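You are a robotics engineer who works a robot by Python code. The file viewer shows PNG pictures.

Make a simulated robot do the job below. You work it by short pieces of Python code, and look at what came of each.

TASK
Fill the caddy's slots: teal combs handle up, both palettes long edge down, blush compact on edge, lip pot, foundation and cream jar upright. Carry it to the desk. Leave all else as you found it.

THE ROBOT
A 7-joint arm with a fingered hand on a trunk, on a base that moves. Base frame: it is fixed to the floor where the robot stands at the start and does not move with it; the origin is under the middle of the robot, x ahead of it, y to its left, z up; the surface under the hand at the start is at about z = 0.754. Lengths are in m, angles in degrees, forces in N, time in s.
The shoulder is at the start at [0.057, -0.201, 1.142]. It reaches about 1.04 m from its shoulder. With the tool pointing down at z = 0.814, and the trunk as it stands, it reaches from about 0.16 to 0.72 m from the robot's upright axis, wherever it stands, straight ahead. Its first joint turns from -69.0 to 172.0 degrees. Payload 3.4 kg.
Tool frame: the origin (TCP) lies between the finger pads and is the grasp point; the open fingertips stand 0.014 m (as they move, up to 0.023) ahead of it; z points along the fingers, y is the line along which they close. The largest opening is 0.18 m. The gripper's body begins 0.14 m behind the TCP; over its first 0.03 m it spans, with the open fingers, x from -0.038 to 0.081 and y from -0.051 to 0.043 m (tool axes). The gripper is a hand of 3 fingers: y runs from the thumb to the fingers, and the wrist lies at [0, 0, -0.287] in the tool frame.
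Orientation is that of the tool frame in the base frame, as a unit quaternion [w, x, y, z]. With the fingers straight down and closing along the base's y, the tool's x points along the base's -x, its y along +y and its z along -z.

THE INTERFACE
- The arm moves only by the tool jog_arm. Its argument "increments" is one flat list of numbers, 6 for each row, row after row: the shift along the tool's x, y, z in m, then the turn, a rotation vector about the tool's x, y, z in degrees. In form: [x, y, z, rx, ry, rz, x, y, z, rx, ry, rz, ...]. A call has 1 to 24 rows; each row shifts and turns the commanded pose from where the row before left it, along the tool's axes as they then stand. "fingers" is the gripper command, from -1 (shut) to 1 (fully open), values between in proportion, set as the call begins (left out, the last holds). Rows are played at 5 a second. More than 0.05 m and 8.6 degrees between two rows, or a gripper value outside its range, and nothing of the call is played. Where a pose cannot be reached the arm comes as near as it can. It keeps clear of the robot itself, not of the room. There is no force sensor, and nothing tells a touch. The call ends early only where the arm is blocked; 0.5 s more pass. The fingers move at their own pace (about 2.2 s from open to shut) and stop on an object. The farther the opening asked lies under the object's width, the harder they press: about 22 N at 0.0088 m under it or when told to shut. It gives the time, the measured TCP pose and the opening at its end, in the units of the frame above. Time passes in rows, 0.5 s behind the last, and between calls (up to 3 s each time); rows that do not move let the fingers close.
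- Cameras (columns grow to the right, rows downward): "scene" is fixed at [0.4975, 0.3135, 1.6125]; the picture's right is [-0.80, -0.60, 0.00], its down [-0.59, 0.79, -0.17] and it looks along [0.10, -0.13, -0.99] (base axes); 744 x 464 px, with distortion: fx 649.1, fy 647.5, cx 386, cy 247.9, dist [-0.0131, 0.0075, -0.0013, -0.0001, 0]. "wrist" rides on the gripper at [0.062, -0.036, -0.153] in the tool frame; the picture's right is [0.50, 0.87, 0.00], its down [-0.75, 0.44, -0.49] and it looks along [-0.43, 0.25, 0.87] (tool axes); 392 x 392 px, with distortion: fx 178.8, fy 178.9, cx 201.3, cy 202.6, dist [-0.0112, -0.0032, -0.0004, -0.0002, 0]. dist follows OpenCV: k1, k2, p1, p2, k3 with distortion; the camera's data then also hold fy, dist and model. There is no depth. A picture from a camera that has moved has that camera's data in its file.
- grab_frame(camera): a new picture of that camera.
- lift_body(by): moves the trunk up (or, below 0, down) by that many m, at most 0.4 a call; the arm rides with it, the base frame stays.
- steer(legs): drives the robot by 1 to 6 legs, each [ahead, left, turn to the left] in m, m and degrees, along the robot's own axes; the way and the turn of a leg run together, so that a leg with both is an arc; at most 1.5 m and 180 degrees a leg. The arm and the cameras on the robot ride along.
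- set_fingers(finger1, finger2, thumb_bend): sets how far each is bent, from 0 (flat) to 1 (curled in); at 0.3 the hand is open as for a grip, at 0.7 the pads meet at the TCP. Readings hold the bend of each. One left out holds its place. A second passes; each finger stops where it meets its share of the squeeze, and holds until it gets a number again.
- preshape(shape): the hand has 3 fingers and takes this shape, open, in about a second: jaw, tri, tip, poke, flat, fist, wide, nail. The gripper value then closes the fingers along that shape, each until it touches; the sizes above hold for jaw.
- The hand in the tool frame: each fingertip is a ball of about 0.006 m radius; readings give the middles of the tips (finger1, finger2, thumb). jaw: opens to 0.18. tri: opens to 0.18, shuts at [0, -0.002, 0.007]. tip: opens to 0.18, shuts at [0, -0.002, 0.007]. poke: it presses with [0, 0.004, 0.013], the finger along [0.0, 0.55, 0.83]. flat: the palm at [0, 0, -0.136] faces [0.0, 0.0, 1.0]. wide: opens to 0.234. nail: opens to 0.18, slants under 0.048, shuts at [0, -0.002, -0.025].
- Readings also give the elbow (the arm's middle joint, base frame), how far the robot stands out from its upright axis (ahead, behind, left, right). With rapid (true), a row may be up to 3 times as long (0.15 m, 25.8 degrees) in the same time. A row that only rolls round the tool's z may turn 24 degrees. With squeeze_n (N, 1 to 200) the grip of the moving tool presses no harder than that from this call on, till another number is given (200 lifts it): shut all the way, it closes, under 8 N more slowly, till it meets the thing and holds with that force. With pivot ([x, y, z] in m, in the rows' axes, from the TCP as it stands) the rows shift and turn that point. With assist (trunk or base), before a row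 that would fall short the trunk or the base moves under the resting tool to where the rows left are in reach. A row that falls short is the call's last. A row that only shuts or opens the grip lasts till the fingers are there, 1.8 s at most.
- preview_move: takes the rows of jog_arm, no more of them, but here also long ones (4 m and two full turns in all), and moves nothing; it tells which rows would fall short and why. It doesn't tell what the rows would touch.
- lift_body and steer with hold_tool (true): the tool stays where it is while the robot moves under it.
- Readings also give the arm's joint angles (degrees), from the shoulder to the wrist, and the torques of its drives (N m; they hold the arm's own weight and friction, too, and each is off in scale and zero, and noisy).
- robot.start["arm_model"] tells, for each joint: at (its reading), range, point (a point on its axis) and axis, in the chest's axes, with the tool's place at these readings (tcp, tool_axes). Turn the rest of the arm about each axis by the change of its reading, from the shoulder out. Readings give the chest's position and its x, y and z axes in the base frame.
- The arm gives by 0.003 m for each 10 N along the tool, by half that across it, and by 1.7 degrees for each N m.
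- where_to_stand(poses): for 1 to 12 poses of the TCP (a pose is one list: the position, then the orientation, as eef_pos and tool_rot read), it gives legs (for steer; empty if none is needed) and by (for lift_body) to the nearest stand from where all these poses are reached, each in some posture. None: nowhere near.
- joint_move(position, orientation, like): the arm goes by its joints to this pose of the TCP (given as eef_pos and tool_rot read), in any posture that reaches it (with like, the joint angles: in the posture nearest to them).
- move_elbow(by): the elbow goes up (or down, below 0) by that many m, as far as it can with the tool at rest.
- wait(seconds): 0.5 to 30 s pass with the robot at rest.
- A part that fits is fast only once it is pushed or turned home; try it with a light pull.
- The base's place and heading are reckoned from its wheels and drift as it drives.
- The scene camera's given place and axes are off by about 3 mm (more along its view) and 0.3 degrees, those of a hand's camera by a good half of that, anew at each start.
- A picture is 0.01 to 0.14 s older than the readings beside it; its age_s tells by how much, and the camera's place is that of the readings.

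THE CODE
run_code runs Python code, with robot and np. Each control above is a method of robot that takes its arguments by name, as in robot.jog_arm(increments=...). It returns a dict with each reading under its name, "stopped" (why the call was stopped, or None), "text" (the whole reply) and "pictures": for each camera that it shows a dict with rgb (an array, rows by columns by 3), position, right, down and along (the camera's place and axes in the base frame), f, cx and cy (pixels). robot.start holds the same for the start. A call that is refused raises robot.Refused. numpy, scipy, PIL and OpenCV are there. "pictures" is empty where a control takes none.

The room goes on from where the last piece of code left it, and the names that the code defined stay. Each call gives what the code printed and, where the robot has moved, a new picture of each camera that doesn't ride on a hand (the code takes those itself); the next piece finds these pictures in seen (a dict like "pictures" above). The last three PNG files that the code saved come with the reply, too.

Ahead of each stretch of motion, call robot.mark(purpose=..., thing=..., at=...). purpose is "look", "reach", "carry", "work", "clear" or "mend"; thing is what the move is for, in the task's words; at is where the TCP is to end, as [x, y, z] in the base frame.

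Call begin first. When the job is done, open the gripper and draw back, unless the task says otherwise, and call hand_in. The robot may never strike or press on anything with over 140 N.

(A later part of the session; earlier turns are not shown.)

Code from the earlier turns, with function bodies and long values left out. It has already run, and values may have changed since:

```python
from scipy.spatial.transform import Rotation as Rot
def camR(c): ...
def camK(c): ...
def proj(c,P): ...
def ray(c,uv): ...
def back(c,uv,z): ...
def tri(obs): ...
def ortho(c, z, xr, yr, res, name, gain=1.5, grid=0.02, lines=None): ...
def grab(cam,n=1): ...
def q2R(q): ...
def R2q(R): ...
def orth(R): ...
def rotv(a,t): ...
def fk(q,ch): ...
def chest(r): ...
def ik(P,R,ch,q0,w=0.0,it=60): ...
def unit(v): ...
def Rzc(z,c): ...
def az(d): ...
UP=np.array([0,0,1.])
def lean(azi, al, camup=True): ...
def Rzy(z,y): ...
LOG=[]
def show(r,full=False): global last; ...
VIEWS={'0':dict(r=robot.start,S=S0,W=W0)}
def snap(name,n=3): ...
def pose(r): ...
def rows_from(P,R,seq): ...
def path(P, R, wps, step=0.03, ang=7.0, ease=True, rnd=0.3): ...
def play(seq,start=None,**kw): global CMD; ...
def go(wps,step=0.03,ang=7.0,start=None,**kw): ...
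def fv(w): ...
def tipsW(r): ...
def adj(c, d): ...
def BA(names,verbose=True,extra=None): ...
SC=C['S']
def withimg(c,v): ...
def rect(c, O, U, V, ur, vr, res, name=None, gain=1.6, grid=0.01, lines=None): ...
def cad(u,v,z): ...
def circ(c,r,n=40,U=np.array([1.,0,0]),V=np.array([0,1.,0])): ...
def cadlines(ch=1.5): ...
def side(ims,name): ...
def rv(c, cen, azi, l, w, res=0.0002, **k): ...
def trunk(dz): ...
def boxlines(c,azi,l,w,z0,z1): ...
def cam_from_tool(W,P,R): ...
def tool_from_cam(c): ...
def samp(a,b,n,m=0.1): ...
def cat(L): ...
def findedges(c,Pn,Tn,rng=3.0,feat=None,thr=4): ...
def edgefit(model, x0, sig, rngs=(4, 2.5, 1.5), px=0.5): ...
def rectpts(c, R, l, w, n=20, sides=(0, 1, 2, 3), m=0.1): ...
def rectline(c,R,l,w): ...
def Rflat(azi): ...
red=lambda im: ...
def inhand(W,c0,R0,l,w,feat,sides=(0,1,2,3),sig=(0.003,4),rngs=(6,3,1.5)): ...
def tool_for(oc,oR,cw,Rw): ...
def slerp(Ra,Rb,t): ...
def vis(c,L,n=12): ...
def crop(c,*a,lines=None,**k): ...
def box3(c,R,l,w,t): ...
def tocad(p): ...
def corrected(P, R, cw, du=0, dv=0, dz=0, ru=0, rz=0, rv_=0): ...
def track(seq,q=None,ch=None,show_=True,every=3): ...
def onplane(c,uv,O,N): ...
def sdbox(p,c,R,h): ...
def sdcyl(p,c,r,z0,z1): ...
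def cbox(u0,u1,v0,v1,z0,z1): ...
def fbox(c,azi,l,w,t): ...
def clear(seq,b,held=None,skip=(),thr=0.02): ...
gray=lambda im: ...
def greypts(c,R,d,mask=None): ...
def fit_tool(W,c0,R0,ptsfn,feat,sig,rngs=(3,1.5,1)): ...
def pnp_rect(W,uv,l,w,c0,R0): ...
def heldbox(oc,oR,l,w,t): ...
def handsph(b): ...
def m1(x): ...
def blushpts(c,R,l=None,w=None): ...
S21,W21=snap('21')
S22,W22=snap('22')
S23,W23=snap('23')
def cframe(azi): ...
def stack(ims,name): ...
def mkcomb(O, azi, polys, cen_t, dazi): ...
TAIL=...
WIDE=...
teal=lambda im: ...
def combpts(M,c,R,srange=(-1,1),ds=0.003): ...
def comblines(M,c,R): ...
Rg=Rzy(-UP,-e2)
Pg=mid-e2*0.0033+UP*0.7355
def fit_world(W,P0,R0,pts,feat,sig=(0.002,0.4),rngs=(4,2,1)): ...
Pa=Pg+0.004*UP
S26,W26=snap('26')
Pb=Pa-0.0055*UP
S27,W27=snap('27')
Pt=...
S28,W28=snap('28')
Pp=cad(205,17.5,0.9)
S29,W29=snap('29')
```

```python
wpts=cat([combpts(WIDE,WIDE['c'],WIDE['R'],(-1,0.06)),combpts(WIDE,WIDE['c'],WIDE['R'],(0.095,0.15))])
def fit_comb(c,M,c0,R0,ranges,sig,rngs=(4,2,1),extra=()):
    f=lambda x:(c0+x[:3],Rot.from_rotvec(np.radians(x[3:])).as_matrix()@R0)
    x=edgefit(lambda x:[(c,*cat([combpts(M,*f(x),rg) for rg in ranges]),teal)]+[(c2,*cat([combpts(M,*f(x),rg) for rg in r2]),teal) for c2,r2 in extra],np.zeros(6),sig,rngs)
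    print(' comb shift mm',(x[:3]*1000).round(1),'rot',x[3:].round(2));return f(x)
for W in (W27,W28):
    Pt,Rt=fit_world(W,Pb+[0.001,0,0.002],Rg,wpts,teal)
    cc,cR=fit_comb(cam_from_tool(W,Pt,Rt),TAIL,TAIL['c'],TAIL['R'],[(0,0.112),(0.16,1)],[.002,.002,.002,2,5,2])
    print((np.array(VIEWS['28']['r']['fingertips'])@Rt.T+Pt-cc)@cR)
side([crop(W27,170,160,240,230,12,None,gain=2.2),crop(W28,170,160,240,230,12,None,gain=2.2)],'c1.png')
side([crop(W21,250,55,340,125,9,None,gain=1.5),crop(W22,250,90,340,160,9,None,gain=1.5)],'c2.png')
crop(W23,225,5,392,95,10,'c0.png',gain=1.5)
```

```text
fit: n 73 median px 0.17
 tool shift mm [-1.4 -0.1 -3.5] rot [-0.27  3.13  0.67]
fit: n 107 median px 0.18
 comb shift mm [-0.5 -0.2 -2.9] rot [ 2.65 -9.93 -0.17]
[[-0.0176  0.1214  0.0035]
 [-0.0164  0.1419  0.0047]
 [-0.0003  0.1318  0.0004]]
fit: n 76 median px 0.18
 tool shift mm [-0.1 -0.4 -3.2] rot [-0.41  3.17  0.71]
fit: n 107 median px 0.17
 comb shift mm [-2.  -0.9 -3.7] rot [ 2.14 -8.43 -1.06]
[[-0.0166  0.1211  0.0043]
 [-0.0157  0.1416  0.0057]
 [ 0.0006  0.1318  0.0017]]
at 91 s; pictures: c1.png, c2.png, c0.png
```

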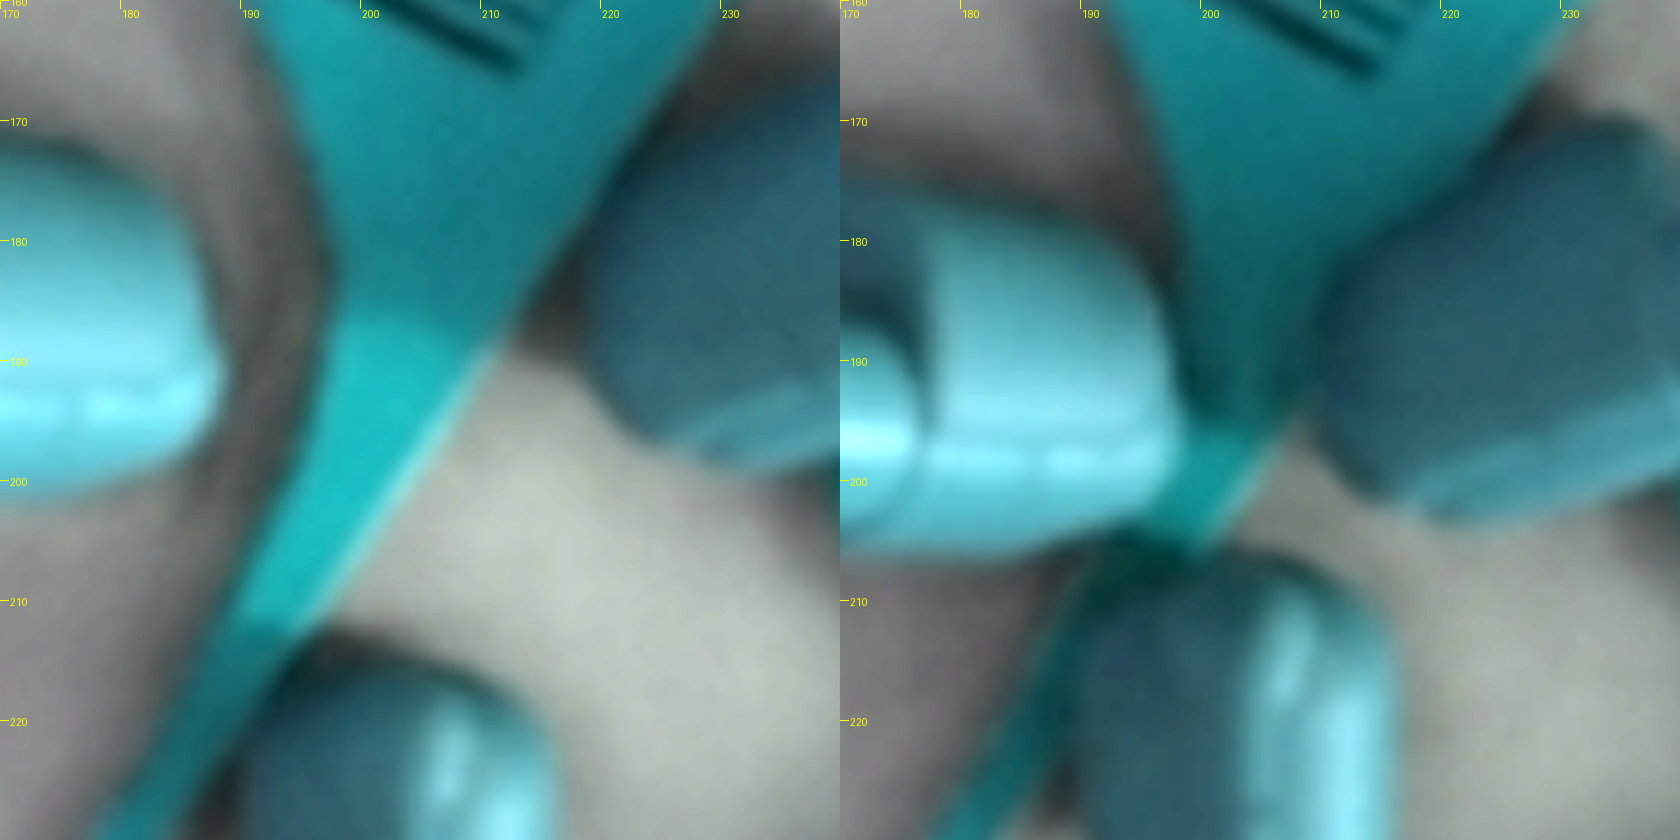

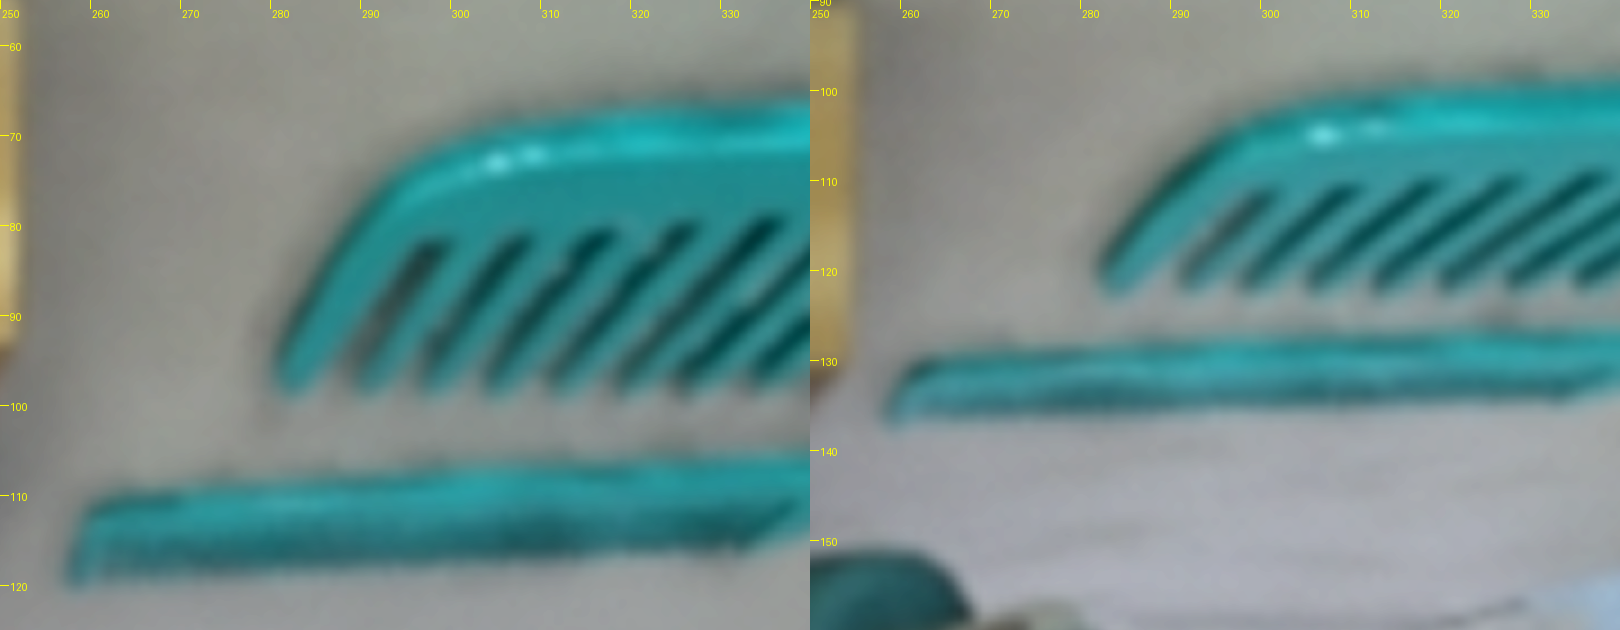

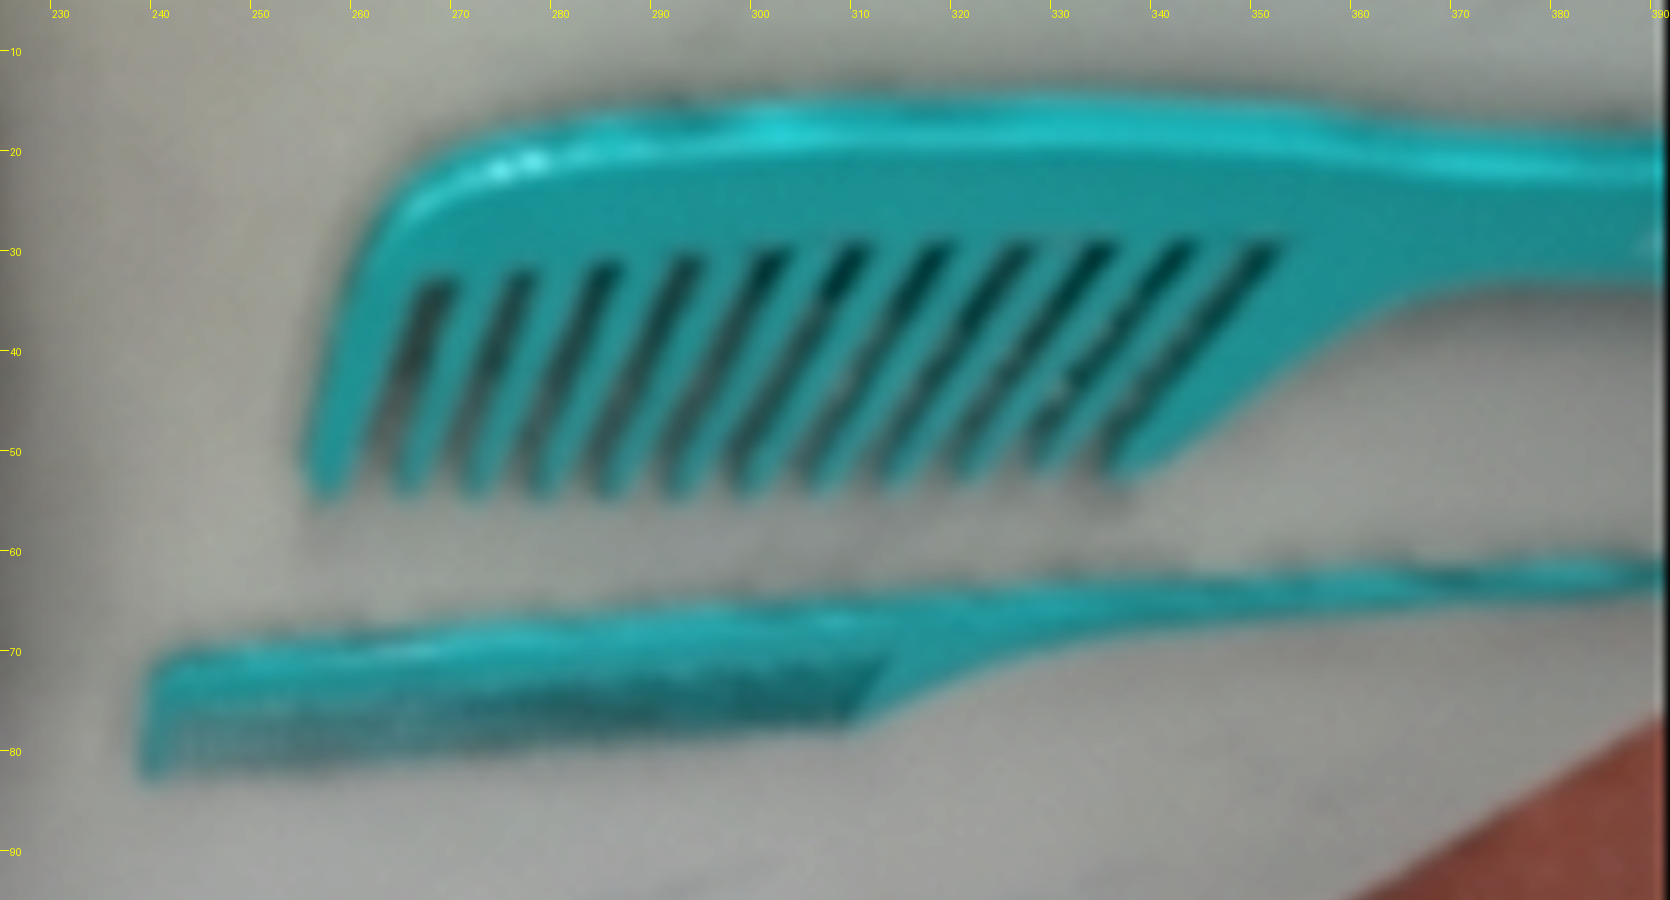

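```python
Sn=withimg(SC,S29)
Pn=Pb+0.027*UP+[0.0012,-0.0005,0.0]
Pt,Rt=fit_world(W29,Pn,Rg,wpts,teal,sig=(0.002,0.05))
c29=cam_from_tool(W29,Pt,Rt)
a=ortho(c29,0.7575,(0.38,0.53),(0.30,0.57),0.00018,None,grid=0.01)
b=ortho(Sn,0.7575,(0.38,0.53),(0.30,0.57),0.00018,None,grid=0.01)
a.save('c0.png');b.save('c1.png')
```

```text
fit: n 78 median px 0.18
 tool shift mm [-0.7 -0.3  0.8] rot [0.01 0.   0.29]
at 91 s; pictures: c0.png, c1.png
```

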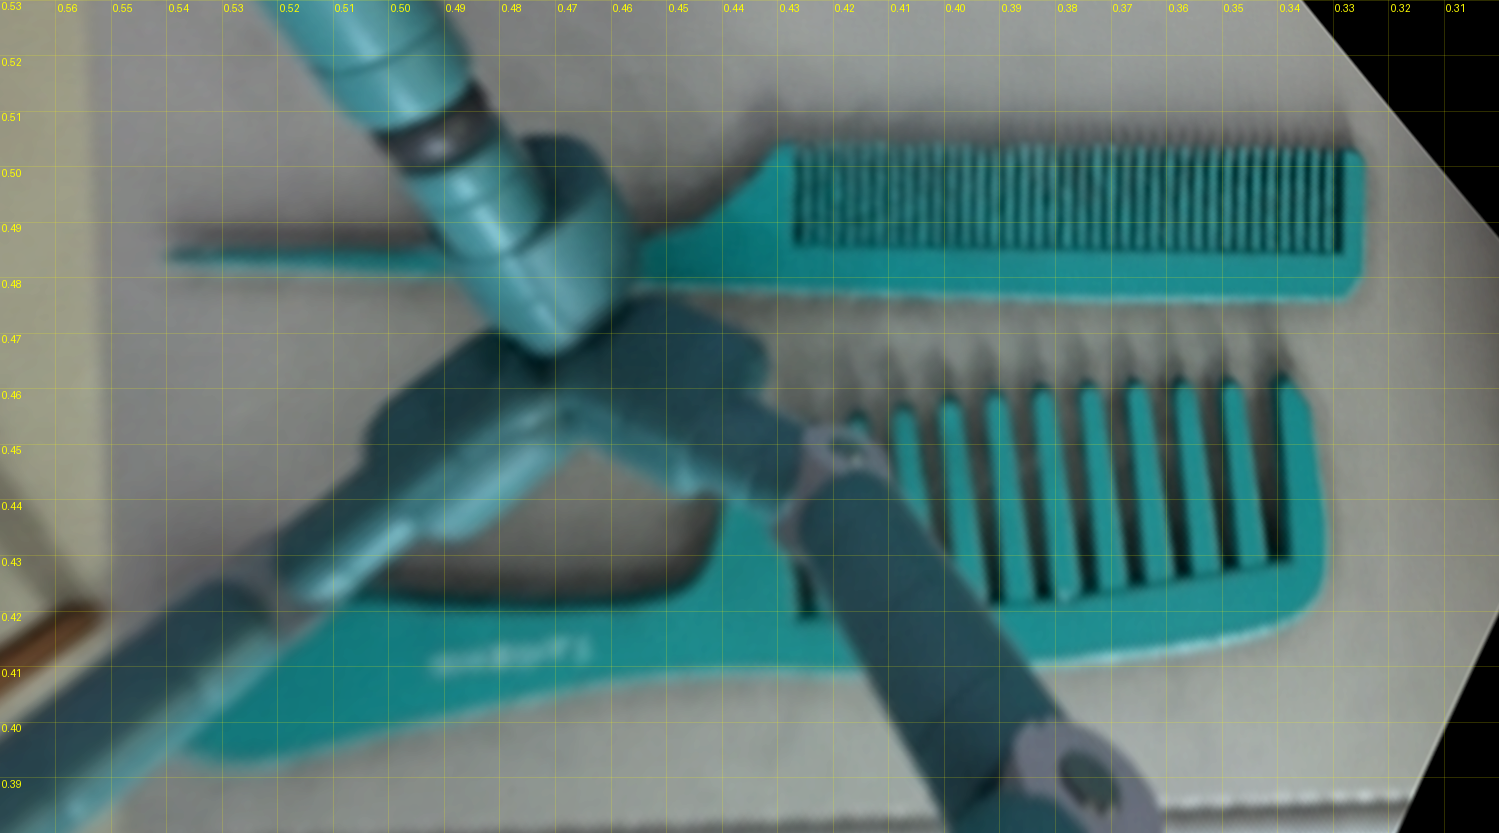

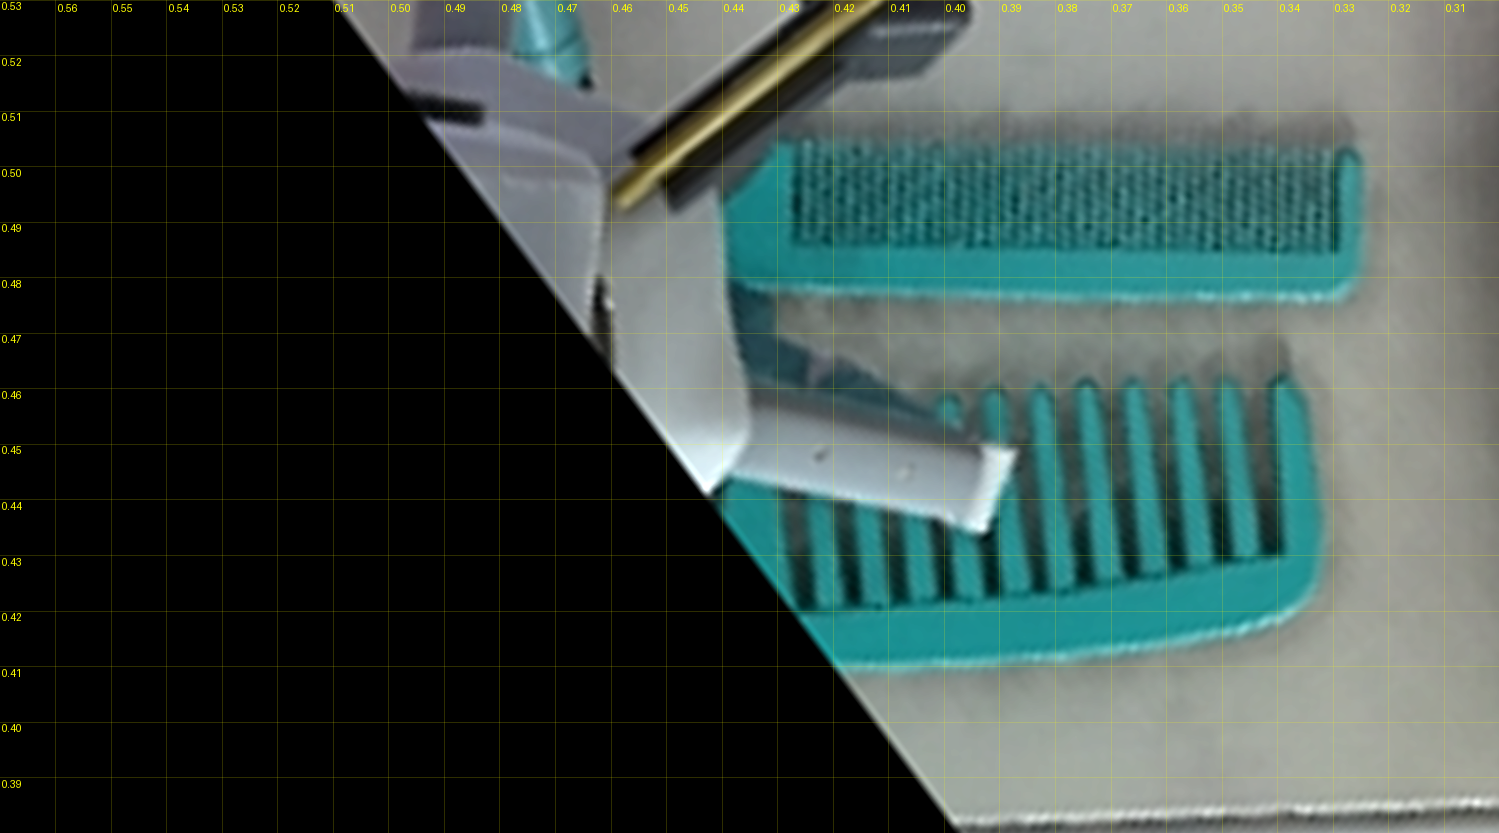

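```python
f1,f2=cframe(89.4)
TAIL['c']=np.array([0.4898,0.3243,0.7572]);TAIL['R']=np.c_[f2,f1,UP]
Rg_old=Rg
Rg=Rzy(-UP,f2);Pg=TAIL['c']*[1,1,0]+f1*0.077+f2*0.006+UP*0.7355
robot.mark(purpose='mend',thing='teal tail comb',at=[float(x) for x in Pg])
P=np.array([Pt[0],Pt[1],Pb[2]+0.027]);tot=np.degrees(Rot.from_matrix(Rg_old.T@Rg).as_rotvec());print(tot)
ang=tot[2]%360
w=np.r_[0.4,0.8,np.ones(10),0.7,0.3];u=np.cumsum(w)/w.sum()
seq=[(P+(Pg+0.03*UP-P)*t+UP*0.012*np.sin(np.pi*t),Rg_old@Rot.from_euler('z',ang*t,degrees=True).as_matrix()) for t in u]
clear(seq,[0.6,0.6,0.6],skip=('table',),thr=0.03)
pv=robot.preview_move(increments=rows_from(P,Rg_old,seq))['text'];print(ang,pv)
assert 'every row' in pv
r=play(seq,start=(P,Rg_old),fingers=fv(0.046),rapid=True)
S30,W30=snap('30')
pts=cat([combpts(TAIL,TAIL['c'],TAIL['R'],(0.1,1)),combpts(TAIL,TAIL['c'],TAIL['R'],(0,0.05)),combpts(WIDE,WIDE['c'],WIDE['R'],(0.1,1))])
Pt,Rt=fit_world(W30,seq[-1][0],Rg,pts,teal,sig=(0.002,0.1),rngs=(5,3,1.5))
crop(cam_from_tool(W30,Pt,Rt),60,0,392,300,4.5,'c1.png',gain=1.6,lines=comblines(TAIL,TAIL['c'],TAIL['R'])+comblines(WIDE,WIDE['c'],WIDE['R']),pts=np.array(last['fingertips'])@Rg.T+Pg)
```

```text
[  -0.    -0.  -171.1]
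clear: {}
188.89999999999998 every row is in reach
fingertips at the last pose, as now bent (base frame): [[0.5, 0.404, 0.79], [0.501, 0.394, 0.79], [0.49, 0.4, 0.79]]
t 94.7 pos [0.4985, 0.4006, 0.7654] q [-0.002, 0.711, 0.704, 0.0] w 0.046 stopped None
  joints [92.7, 19.0, -119.2, 95.2, 87.7, -61.1, 77.0] elbow [0.3263, 0.1242, 1.2315] base [-0.0745, 0.4254, -0.1]
  bend [0.64, 0.64, 0.48] tips [[0.0259, 0.0135, -0.0247], [-0.0245, 0.0147, -0.0258], [0.0003, -0.0296, -0.0253]]
  err mm [ 1.9 -0.6 -0.1] deg [0.16 0.16 0.03] rows 14
fit: n 152 median px 0.26
 tool shift mm [-0.7 -1.6  0.6] rot [-0.49 -0.01  0.58]
at 95 s; pictures: scene, c1.png
```

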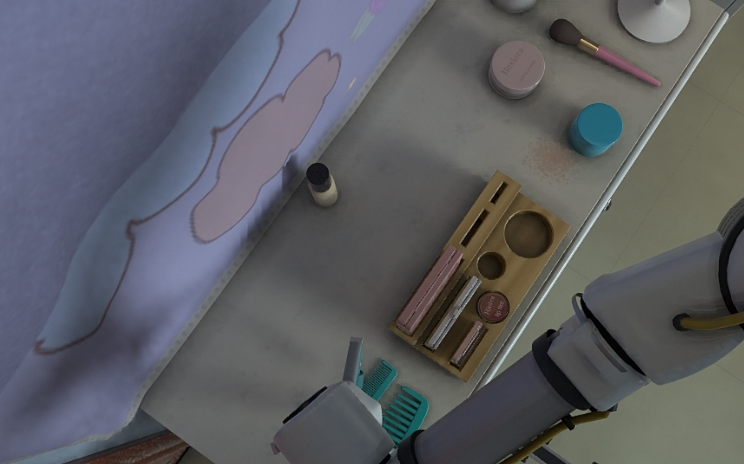

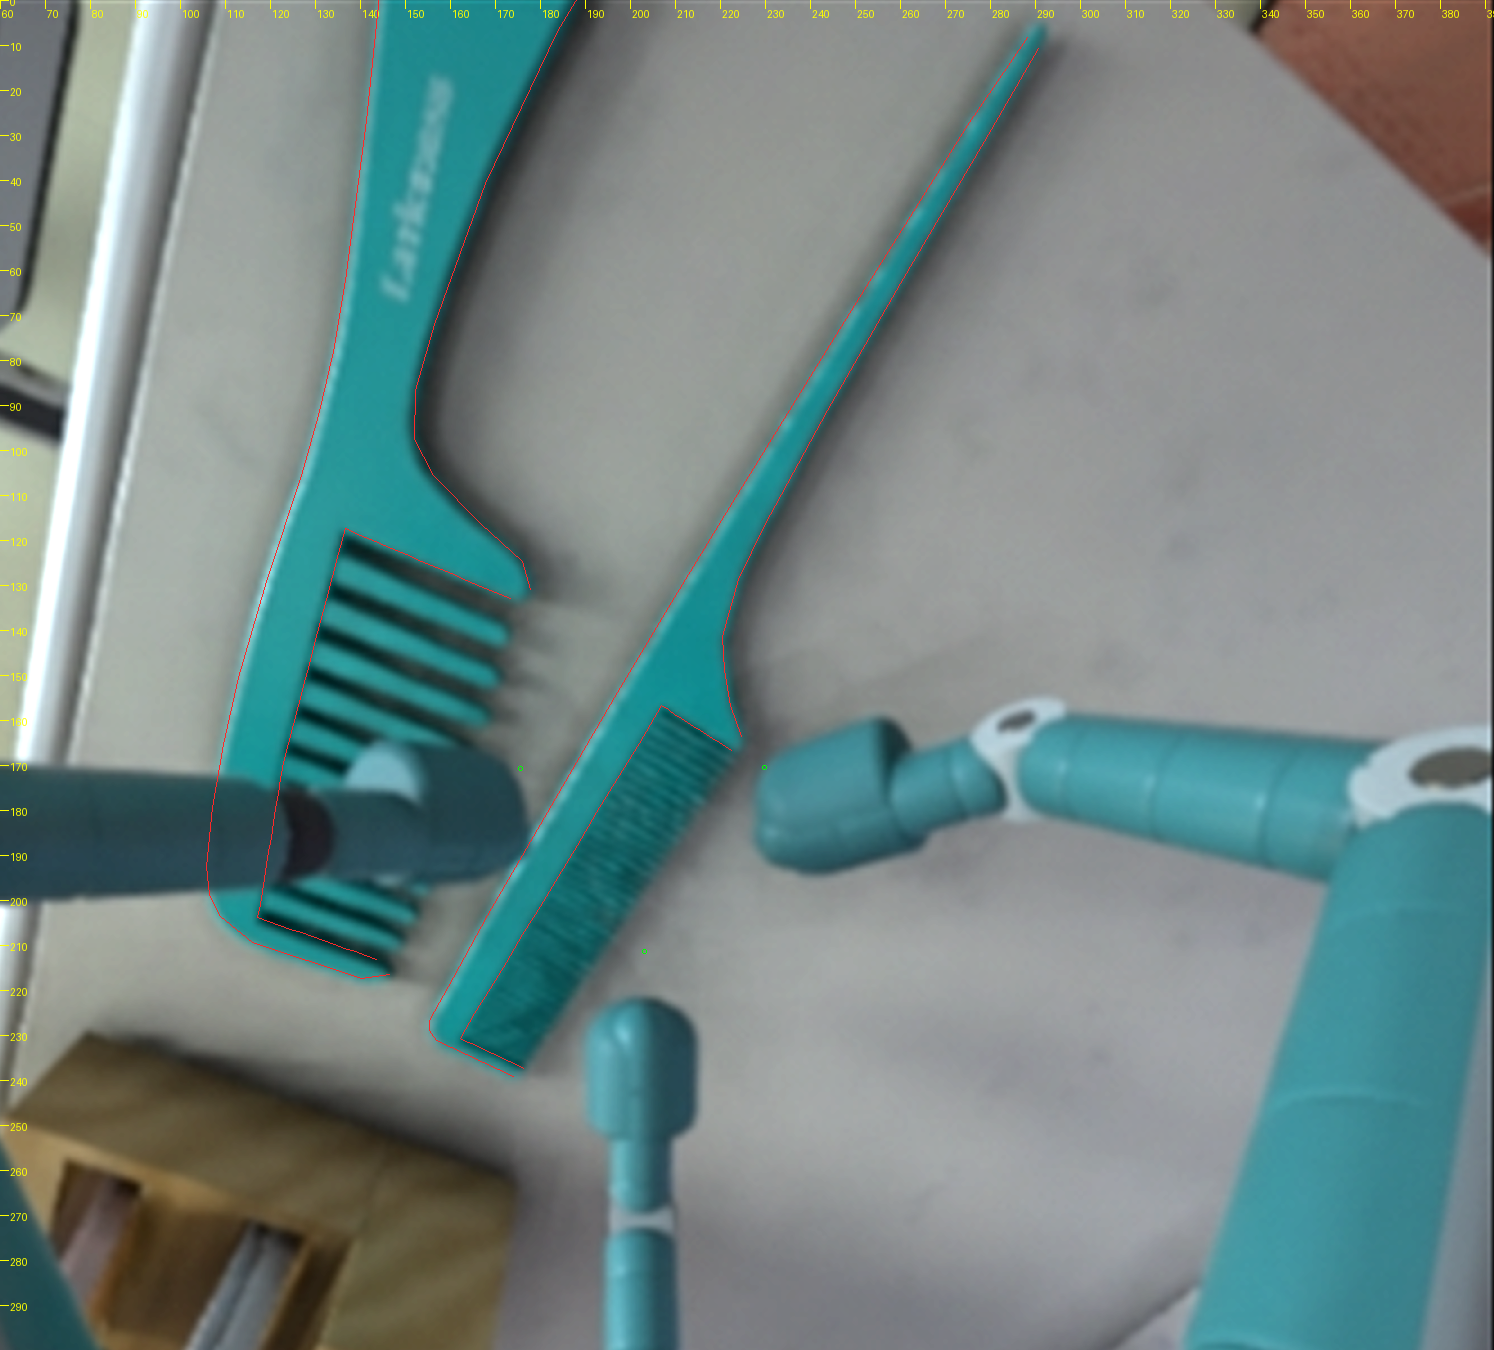

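```python
Rg1=Rg@Rot.from_euler('x',1.2,degrees=True).as_matrix()
Pb=Pg*[1,1,0]+UP*0.7328+f2*0.0003
P0=np.array([Pt[0],Pt[1],0.7655])
r=play([(Pb+d*UP,Rg1) for d in(0.022,0.012,0.006,0.002,0)],start=(P0,Rg),squeeze_n=20)
print(last['joint torques'])
S31,W31=snap('31')
r=play([(Pb,Rg1)],start=(Pb,Rg1),fingers=-1)
print(last['joint torques'])
S32,W32=snap('32')
side([crop(W31,130,100,280,270,6,None,gain=1.8),crop(W32,130,100,280,270,6,None,gain=1.8)],'c1.png')
```

```text
t 95.9 pos [0.5, 0.4013, 0.7361] q [-0.007, 0.71, 0.704, -0.004] w 0.0472 stopped None
  joints [89.5, 17.3, -120.2, 91.0, 87.4, -59.3, 75.2] elbow [0.3309, 0.134, 1.2086] base [-0.0744, 0.4254, -0.1]
  bend [0.64, 0.64, 0.48] tips [[0.0255, 0.014, -0.0252], [-0.0256, 0.0138, -0.0252], [0.0003, -0.0296, -0.0253]]
  err mm [3.1 0.1 3.3] deg [ 0.24 -0.31  0.11] rows 5
[24.6, -1.64, 9.07, -1.94, -0.56, 0.63, -0.04]
t 96.7 pos [0.5011, 0.4017, 0.7356] q [-0.007, 0.71, 0.704, -0.004] w 0.0336 stopped None
  joints [89.5, 17.2, -120.1, 90.8, 87.5, -59.3, 75.1] elbow [0.3273, 0.1346, 1.2101] base [-0.0746, 0.4254, -0.1]
  bend [0.68, 0.69, 0.48] tips [[0.019, 0.0113, -0.0256], [-0.0182, 0.0114, -0.0244], [0.0008, -0.0242, -0.0252]]
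  err mm [4.2 0.5 2.8] deg [ 0.24 -0.31  0.11] rows 1
[24.08, -1.13, 7.63, -1.35, -0.18, 0.16, -0.07]
at 97 s; pictures: scene, c1.png
```

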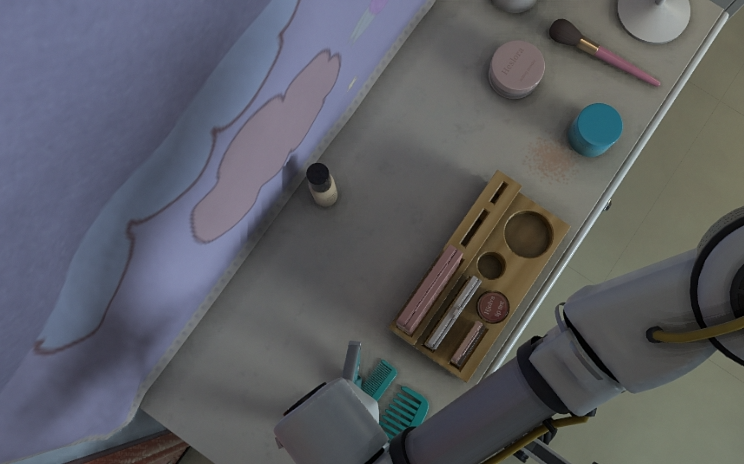

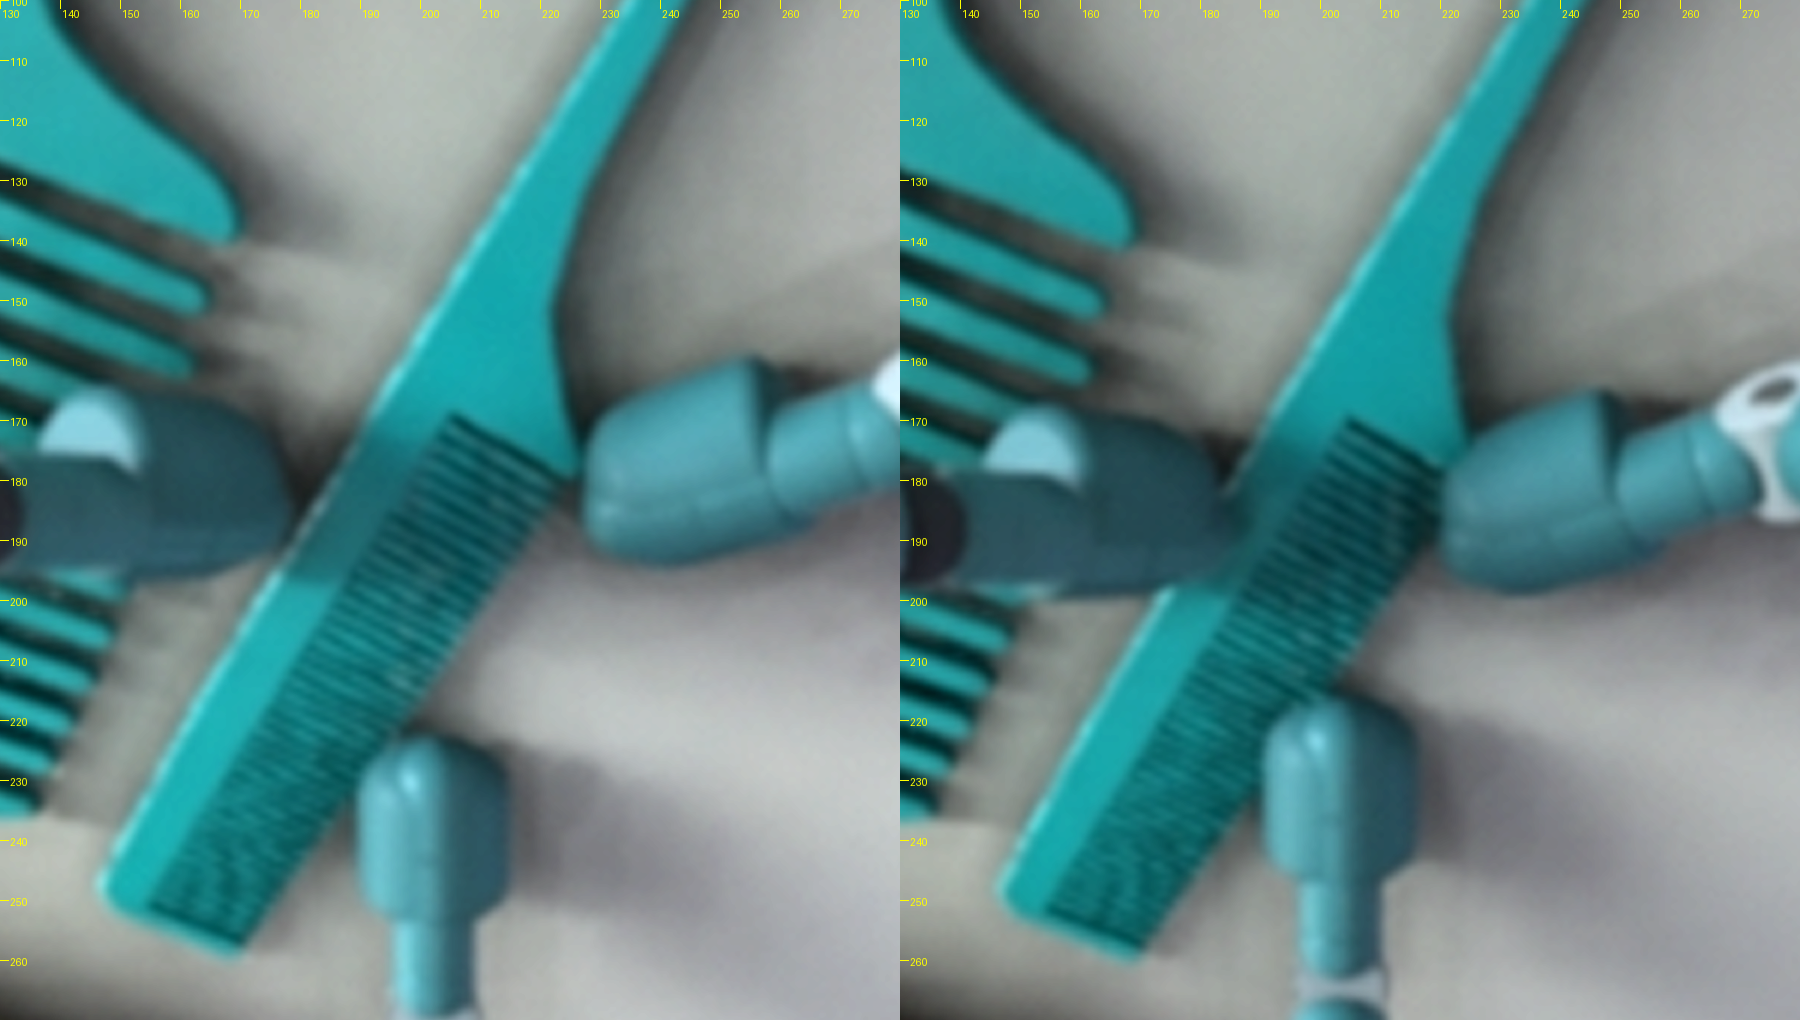

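```python
robot.mark(purpose='carry',thing='teal tail comb',at=[float(x) for x in cad(222,17.5,0.86)])
r=play([(Pb+d*UP,Rg1) for d in(0.003,0.008,0.015,0.023)],start=(Pb,Rg1))
S33,W33=snap('33')
side([crop(W32,110,0,320,280,4,None,gain=1.8),crop(W33,110,0,320,280,4,None,gain=1.8)],'c1.png')
```

```text
t 98.2 pos [0.4996, 0.4024, 0.7553] q [-0.008, 0.711, 0.703, -0.009] w 0.0188 stopped None
  joints [91.2, 18.1, -118.9, 92.6, 88.8, -61.3, 75.2] elbow [0.3272, 0.1336, 1.2179] base [-0.0745, 0.4254, -0.1]
  bend [0.75, 0.73, 0.48] tips [[0.006, 0.002, -0.029], [-0.0093, 0.0049, -0.0292], [-0.0004, -0.0153, -0.0287]]
  err mm [ 2.7  1.2 -0.5] deg [-0.09  0.18 -0.05] rows 4
at 99 s; pictures: scene, c1.png
```

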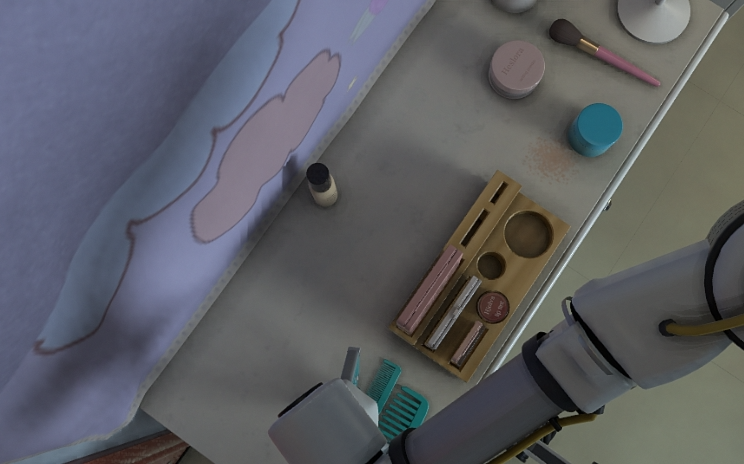

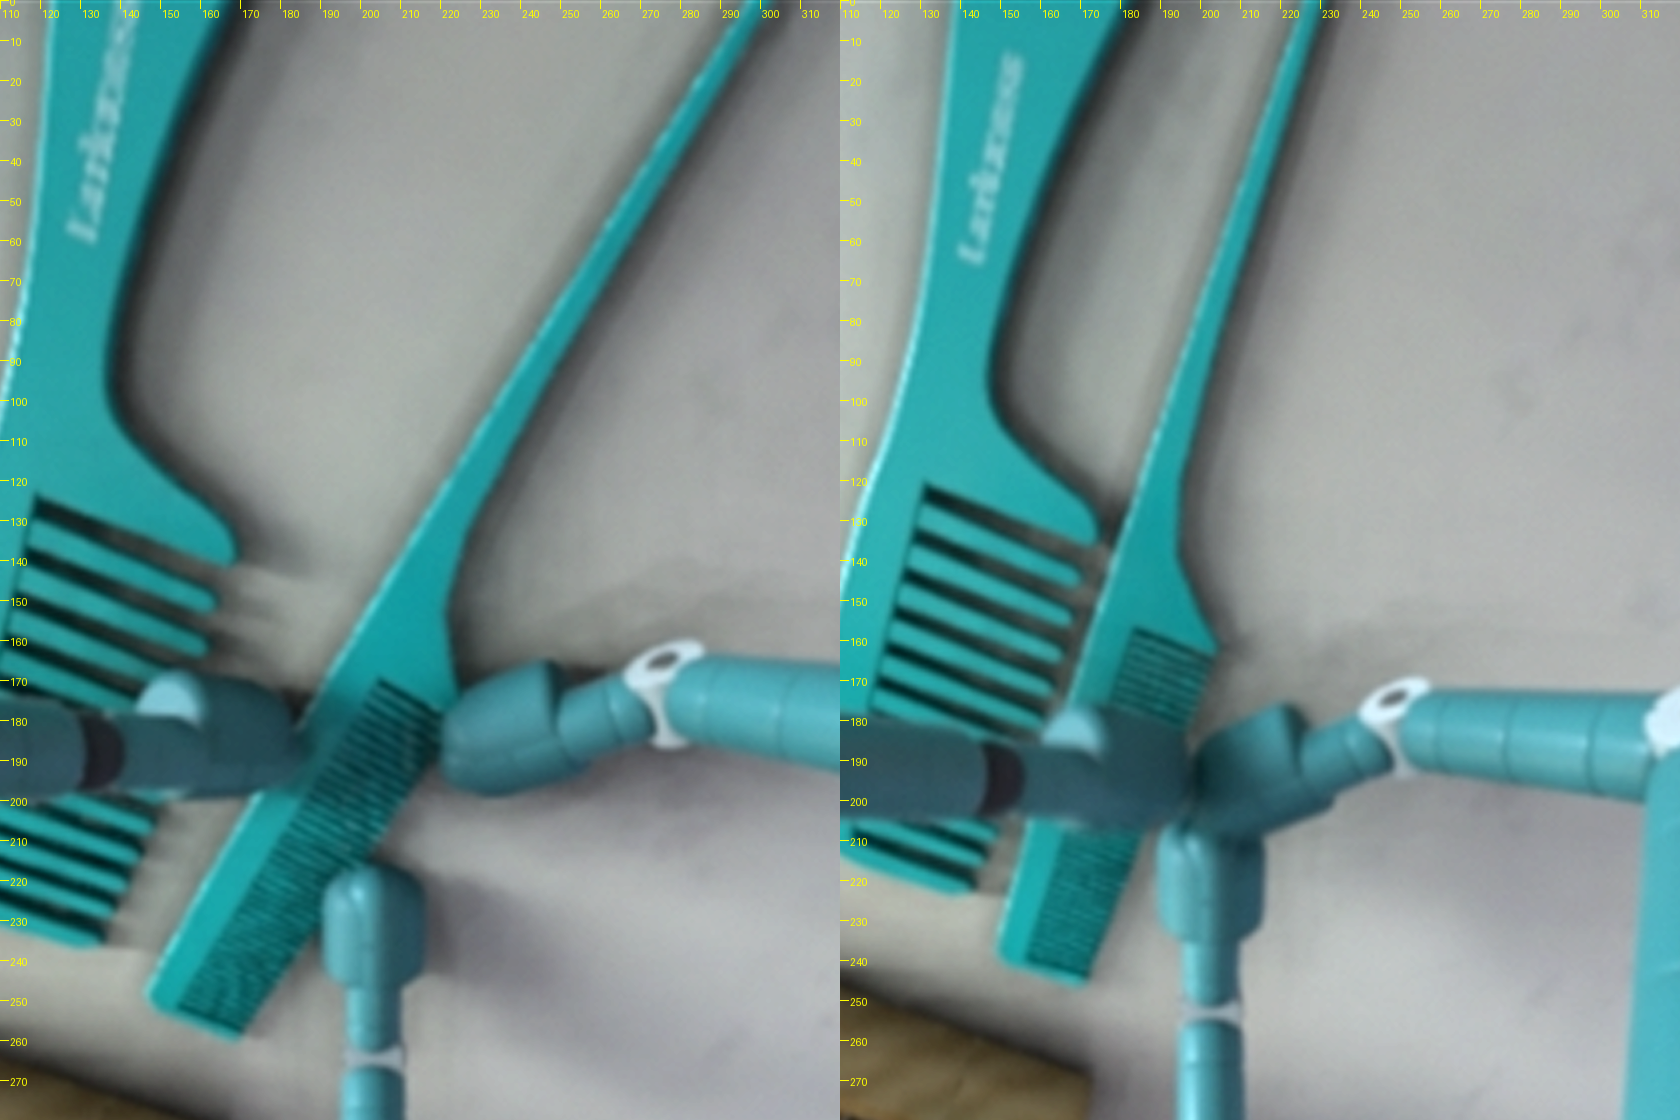

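```python
Sn=withimg(SC,S33)
Pn=Pb+0.023*UP
Pt,Rt=fit_world(W33,Pn,Rg1,cat([combpts(WIDE,WIDE['c'],WIDE['R'],(0.09,1)),combpts(WIDE,WIDE['c'],WIDE['R'],(-1,0.015))]),teal,sig=(0.002,0.05),rngs=(5,3,1.5))
print(Pt)
c33=cam_from_tool(W33,Pt,Rt)
ortho(c33,0.7575,(0.38,0.53),(0.30,0.57),0.00018,'c0.png',grid=0.01)
ortho(Sn,0.7575,(0.38,0.53),(0.30,0.57),0.00018,'c1.png',grid=0.01)
ortho(c29,0.754,(0.36,0.60),(0.48,0.62),0.0002,'c2.png',grid=0.01)
```

```text
fit: n 84 median px 0.33
 tool shift mm [-0.5 -0.2  0.4] rot [0.02 0.01 0.22]
[0.4964 0.4011 0.7562]
at 99 s; pictures: c0.png, c1.png, c2.png
```

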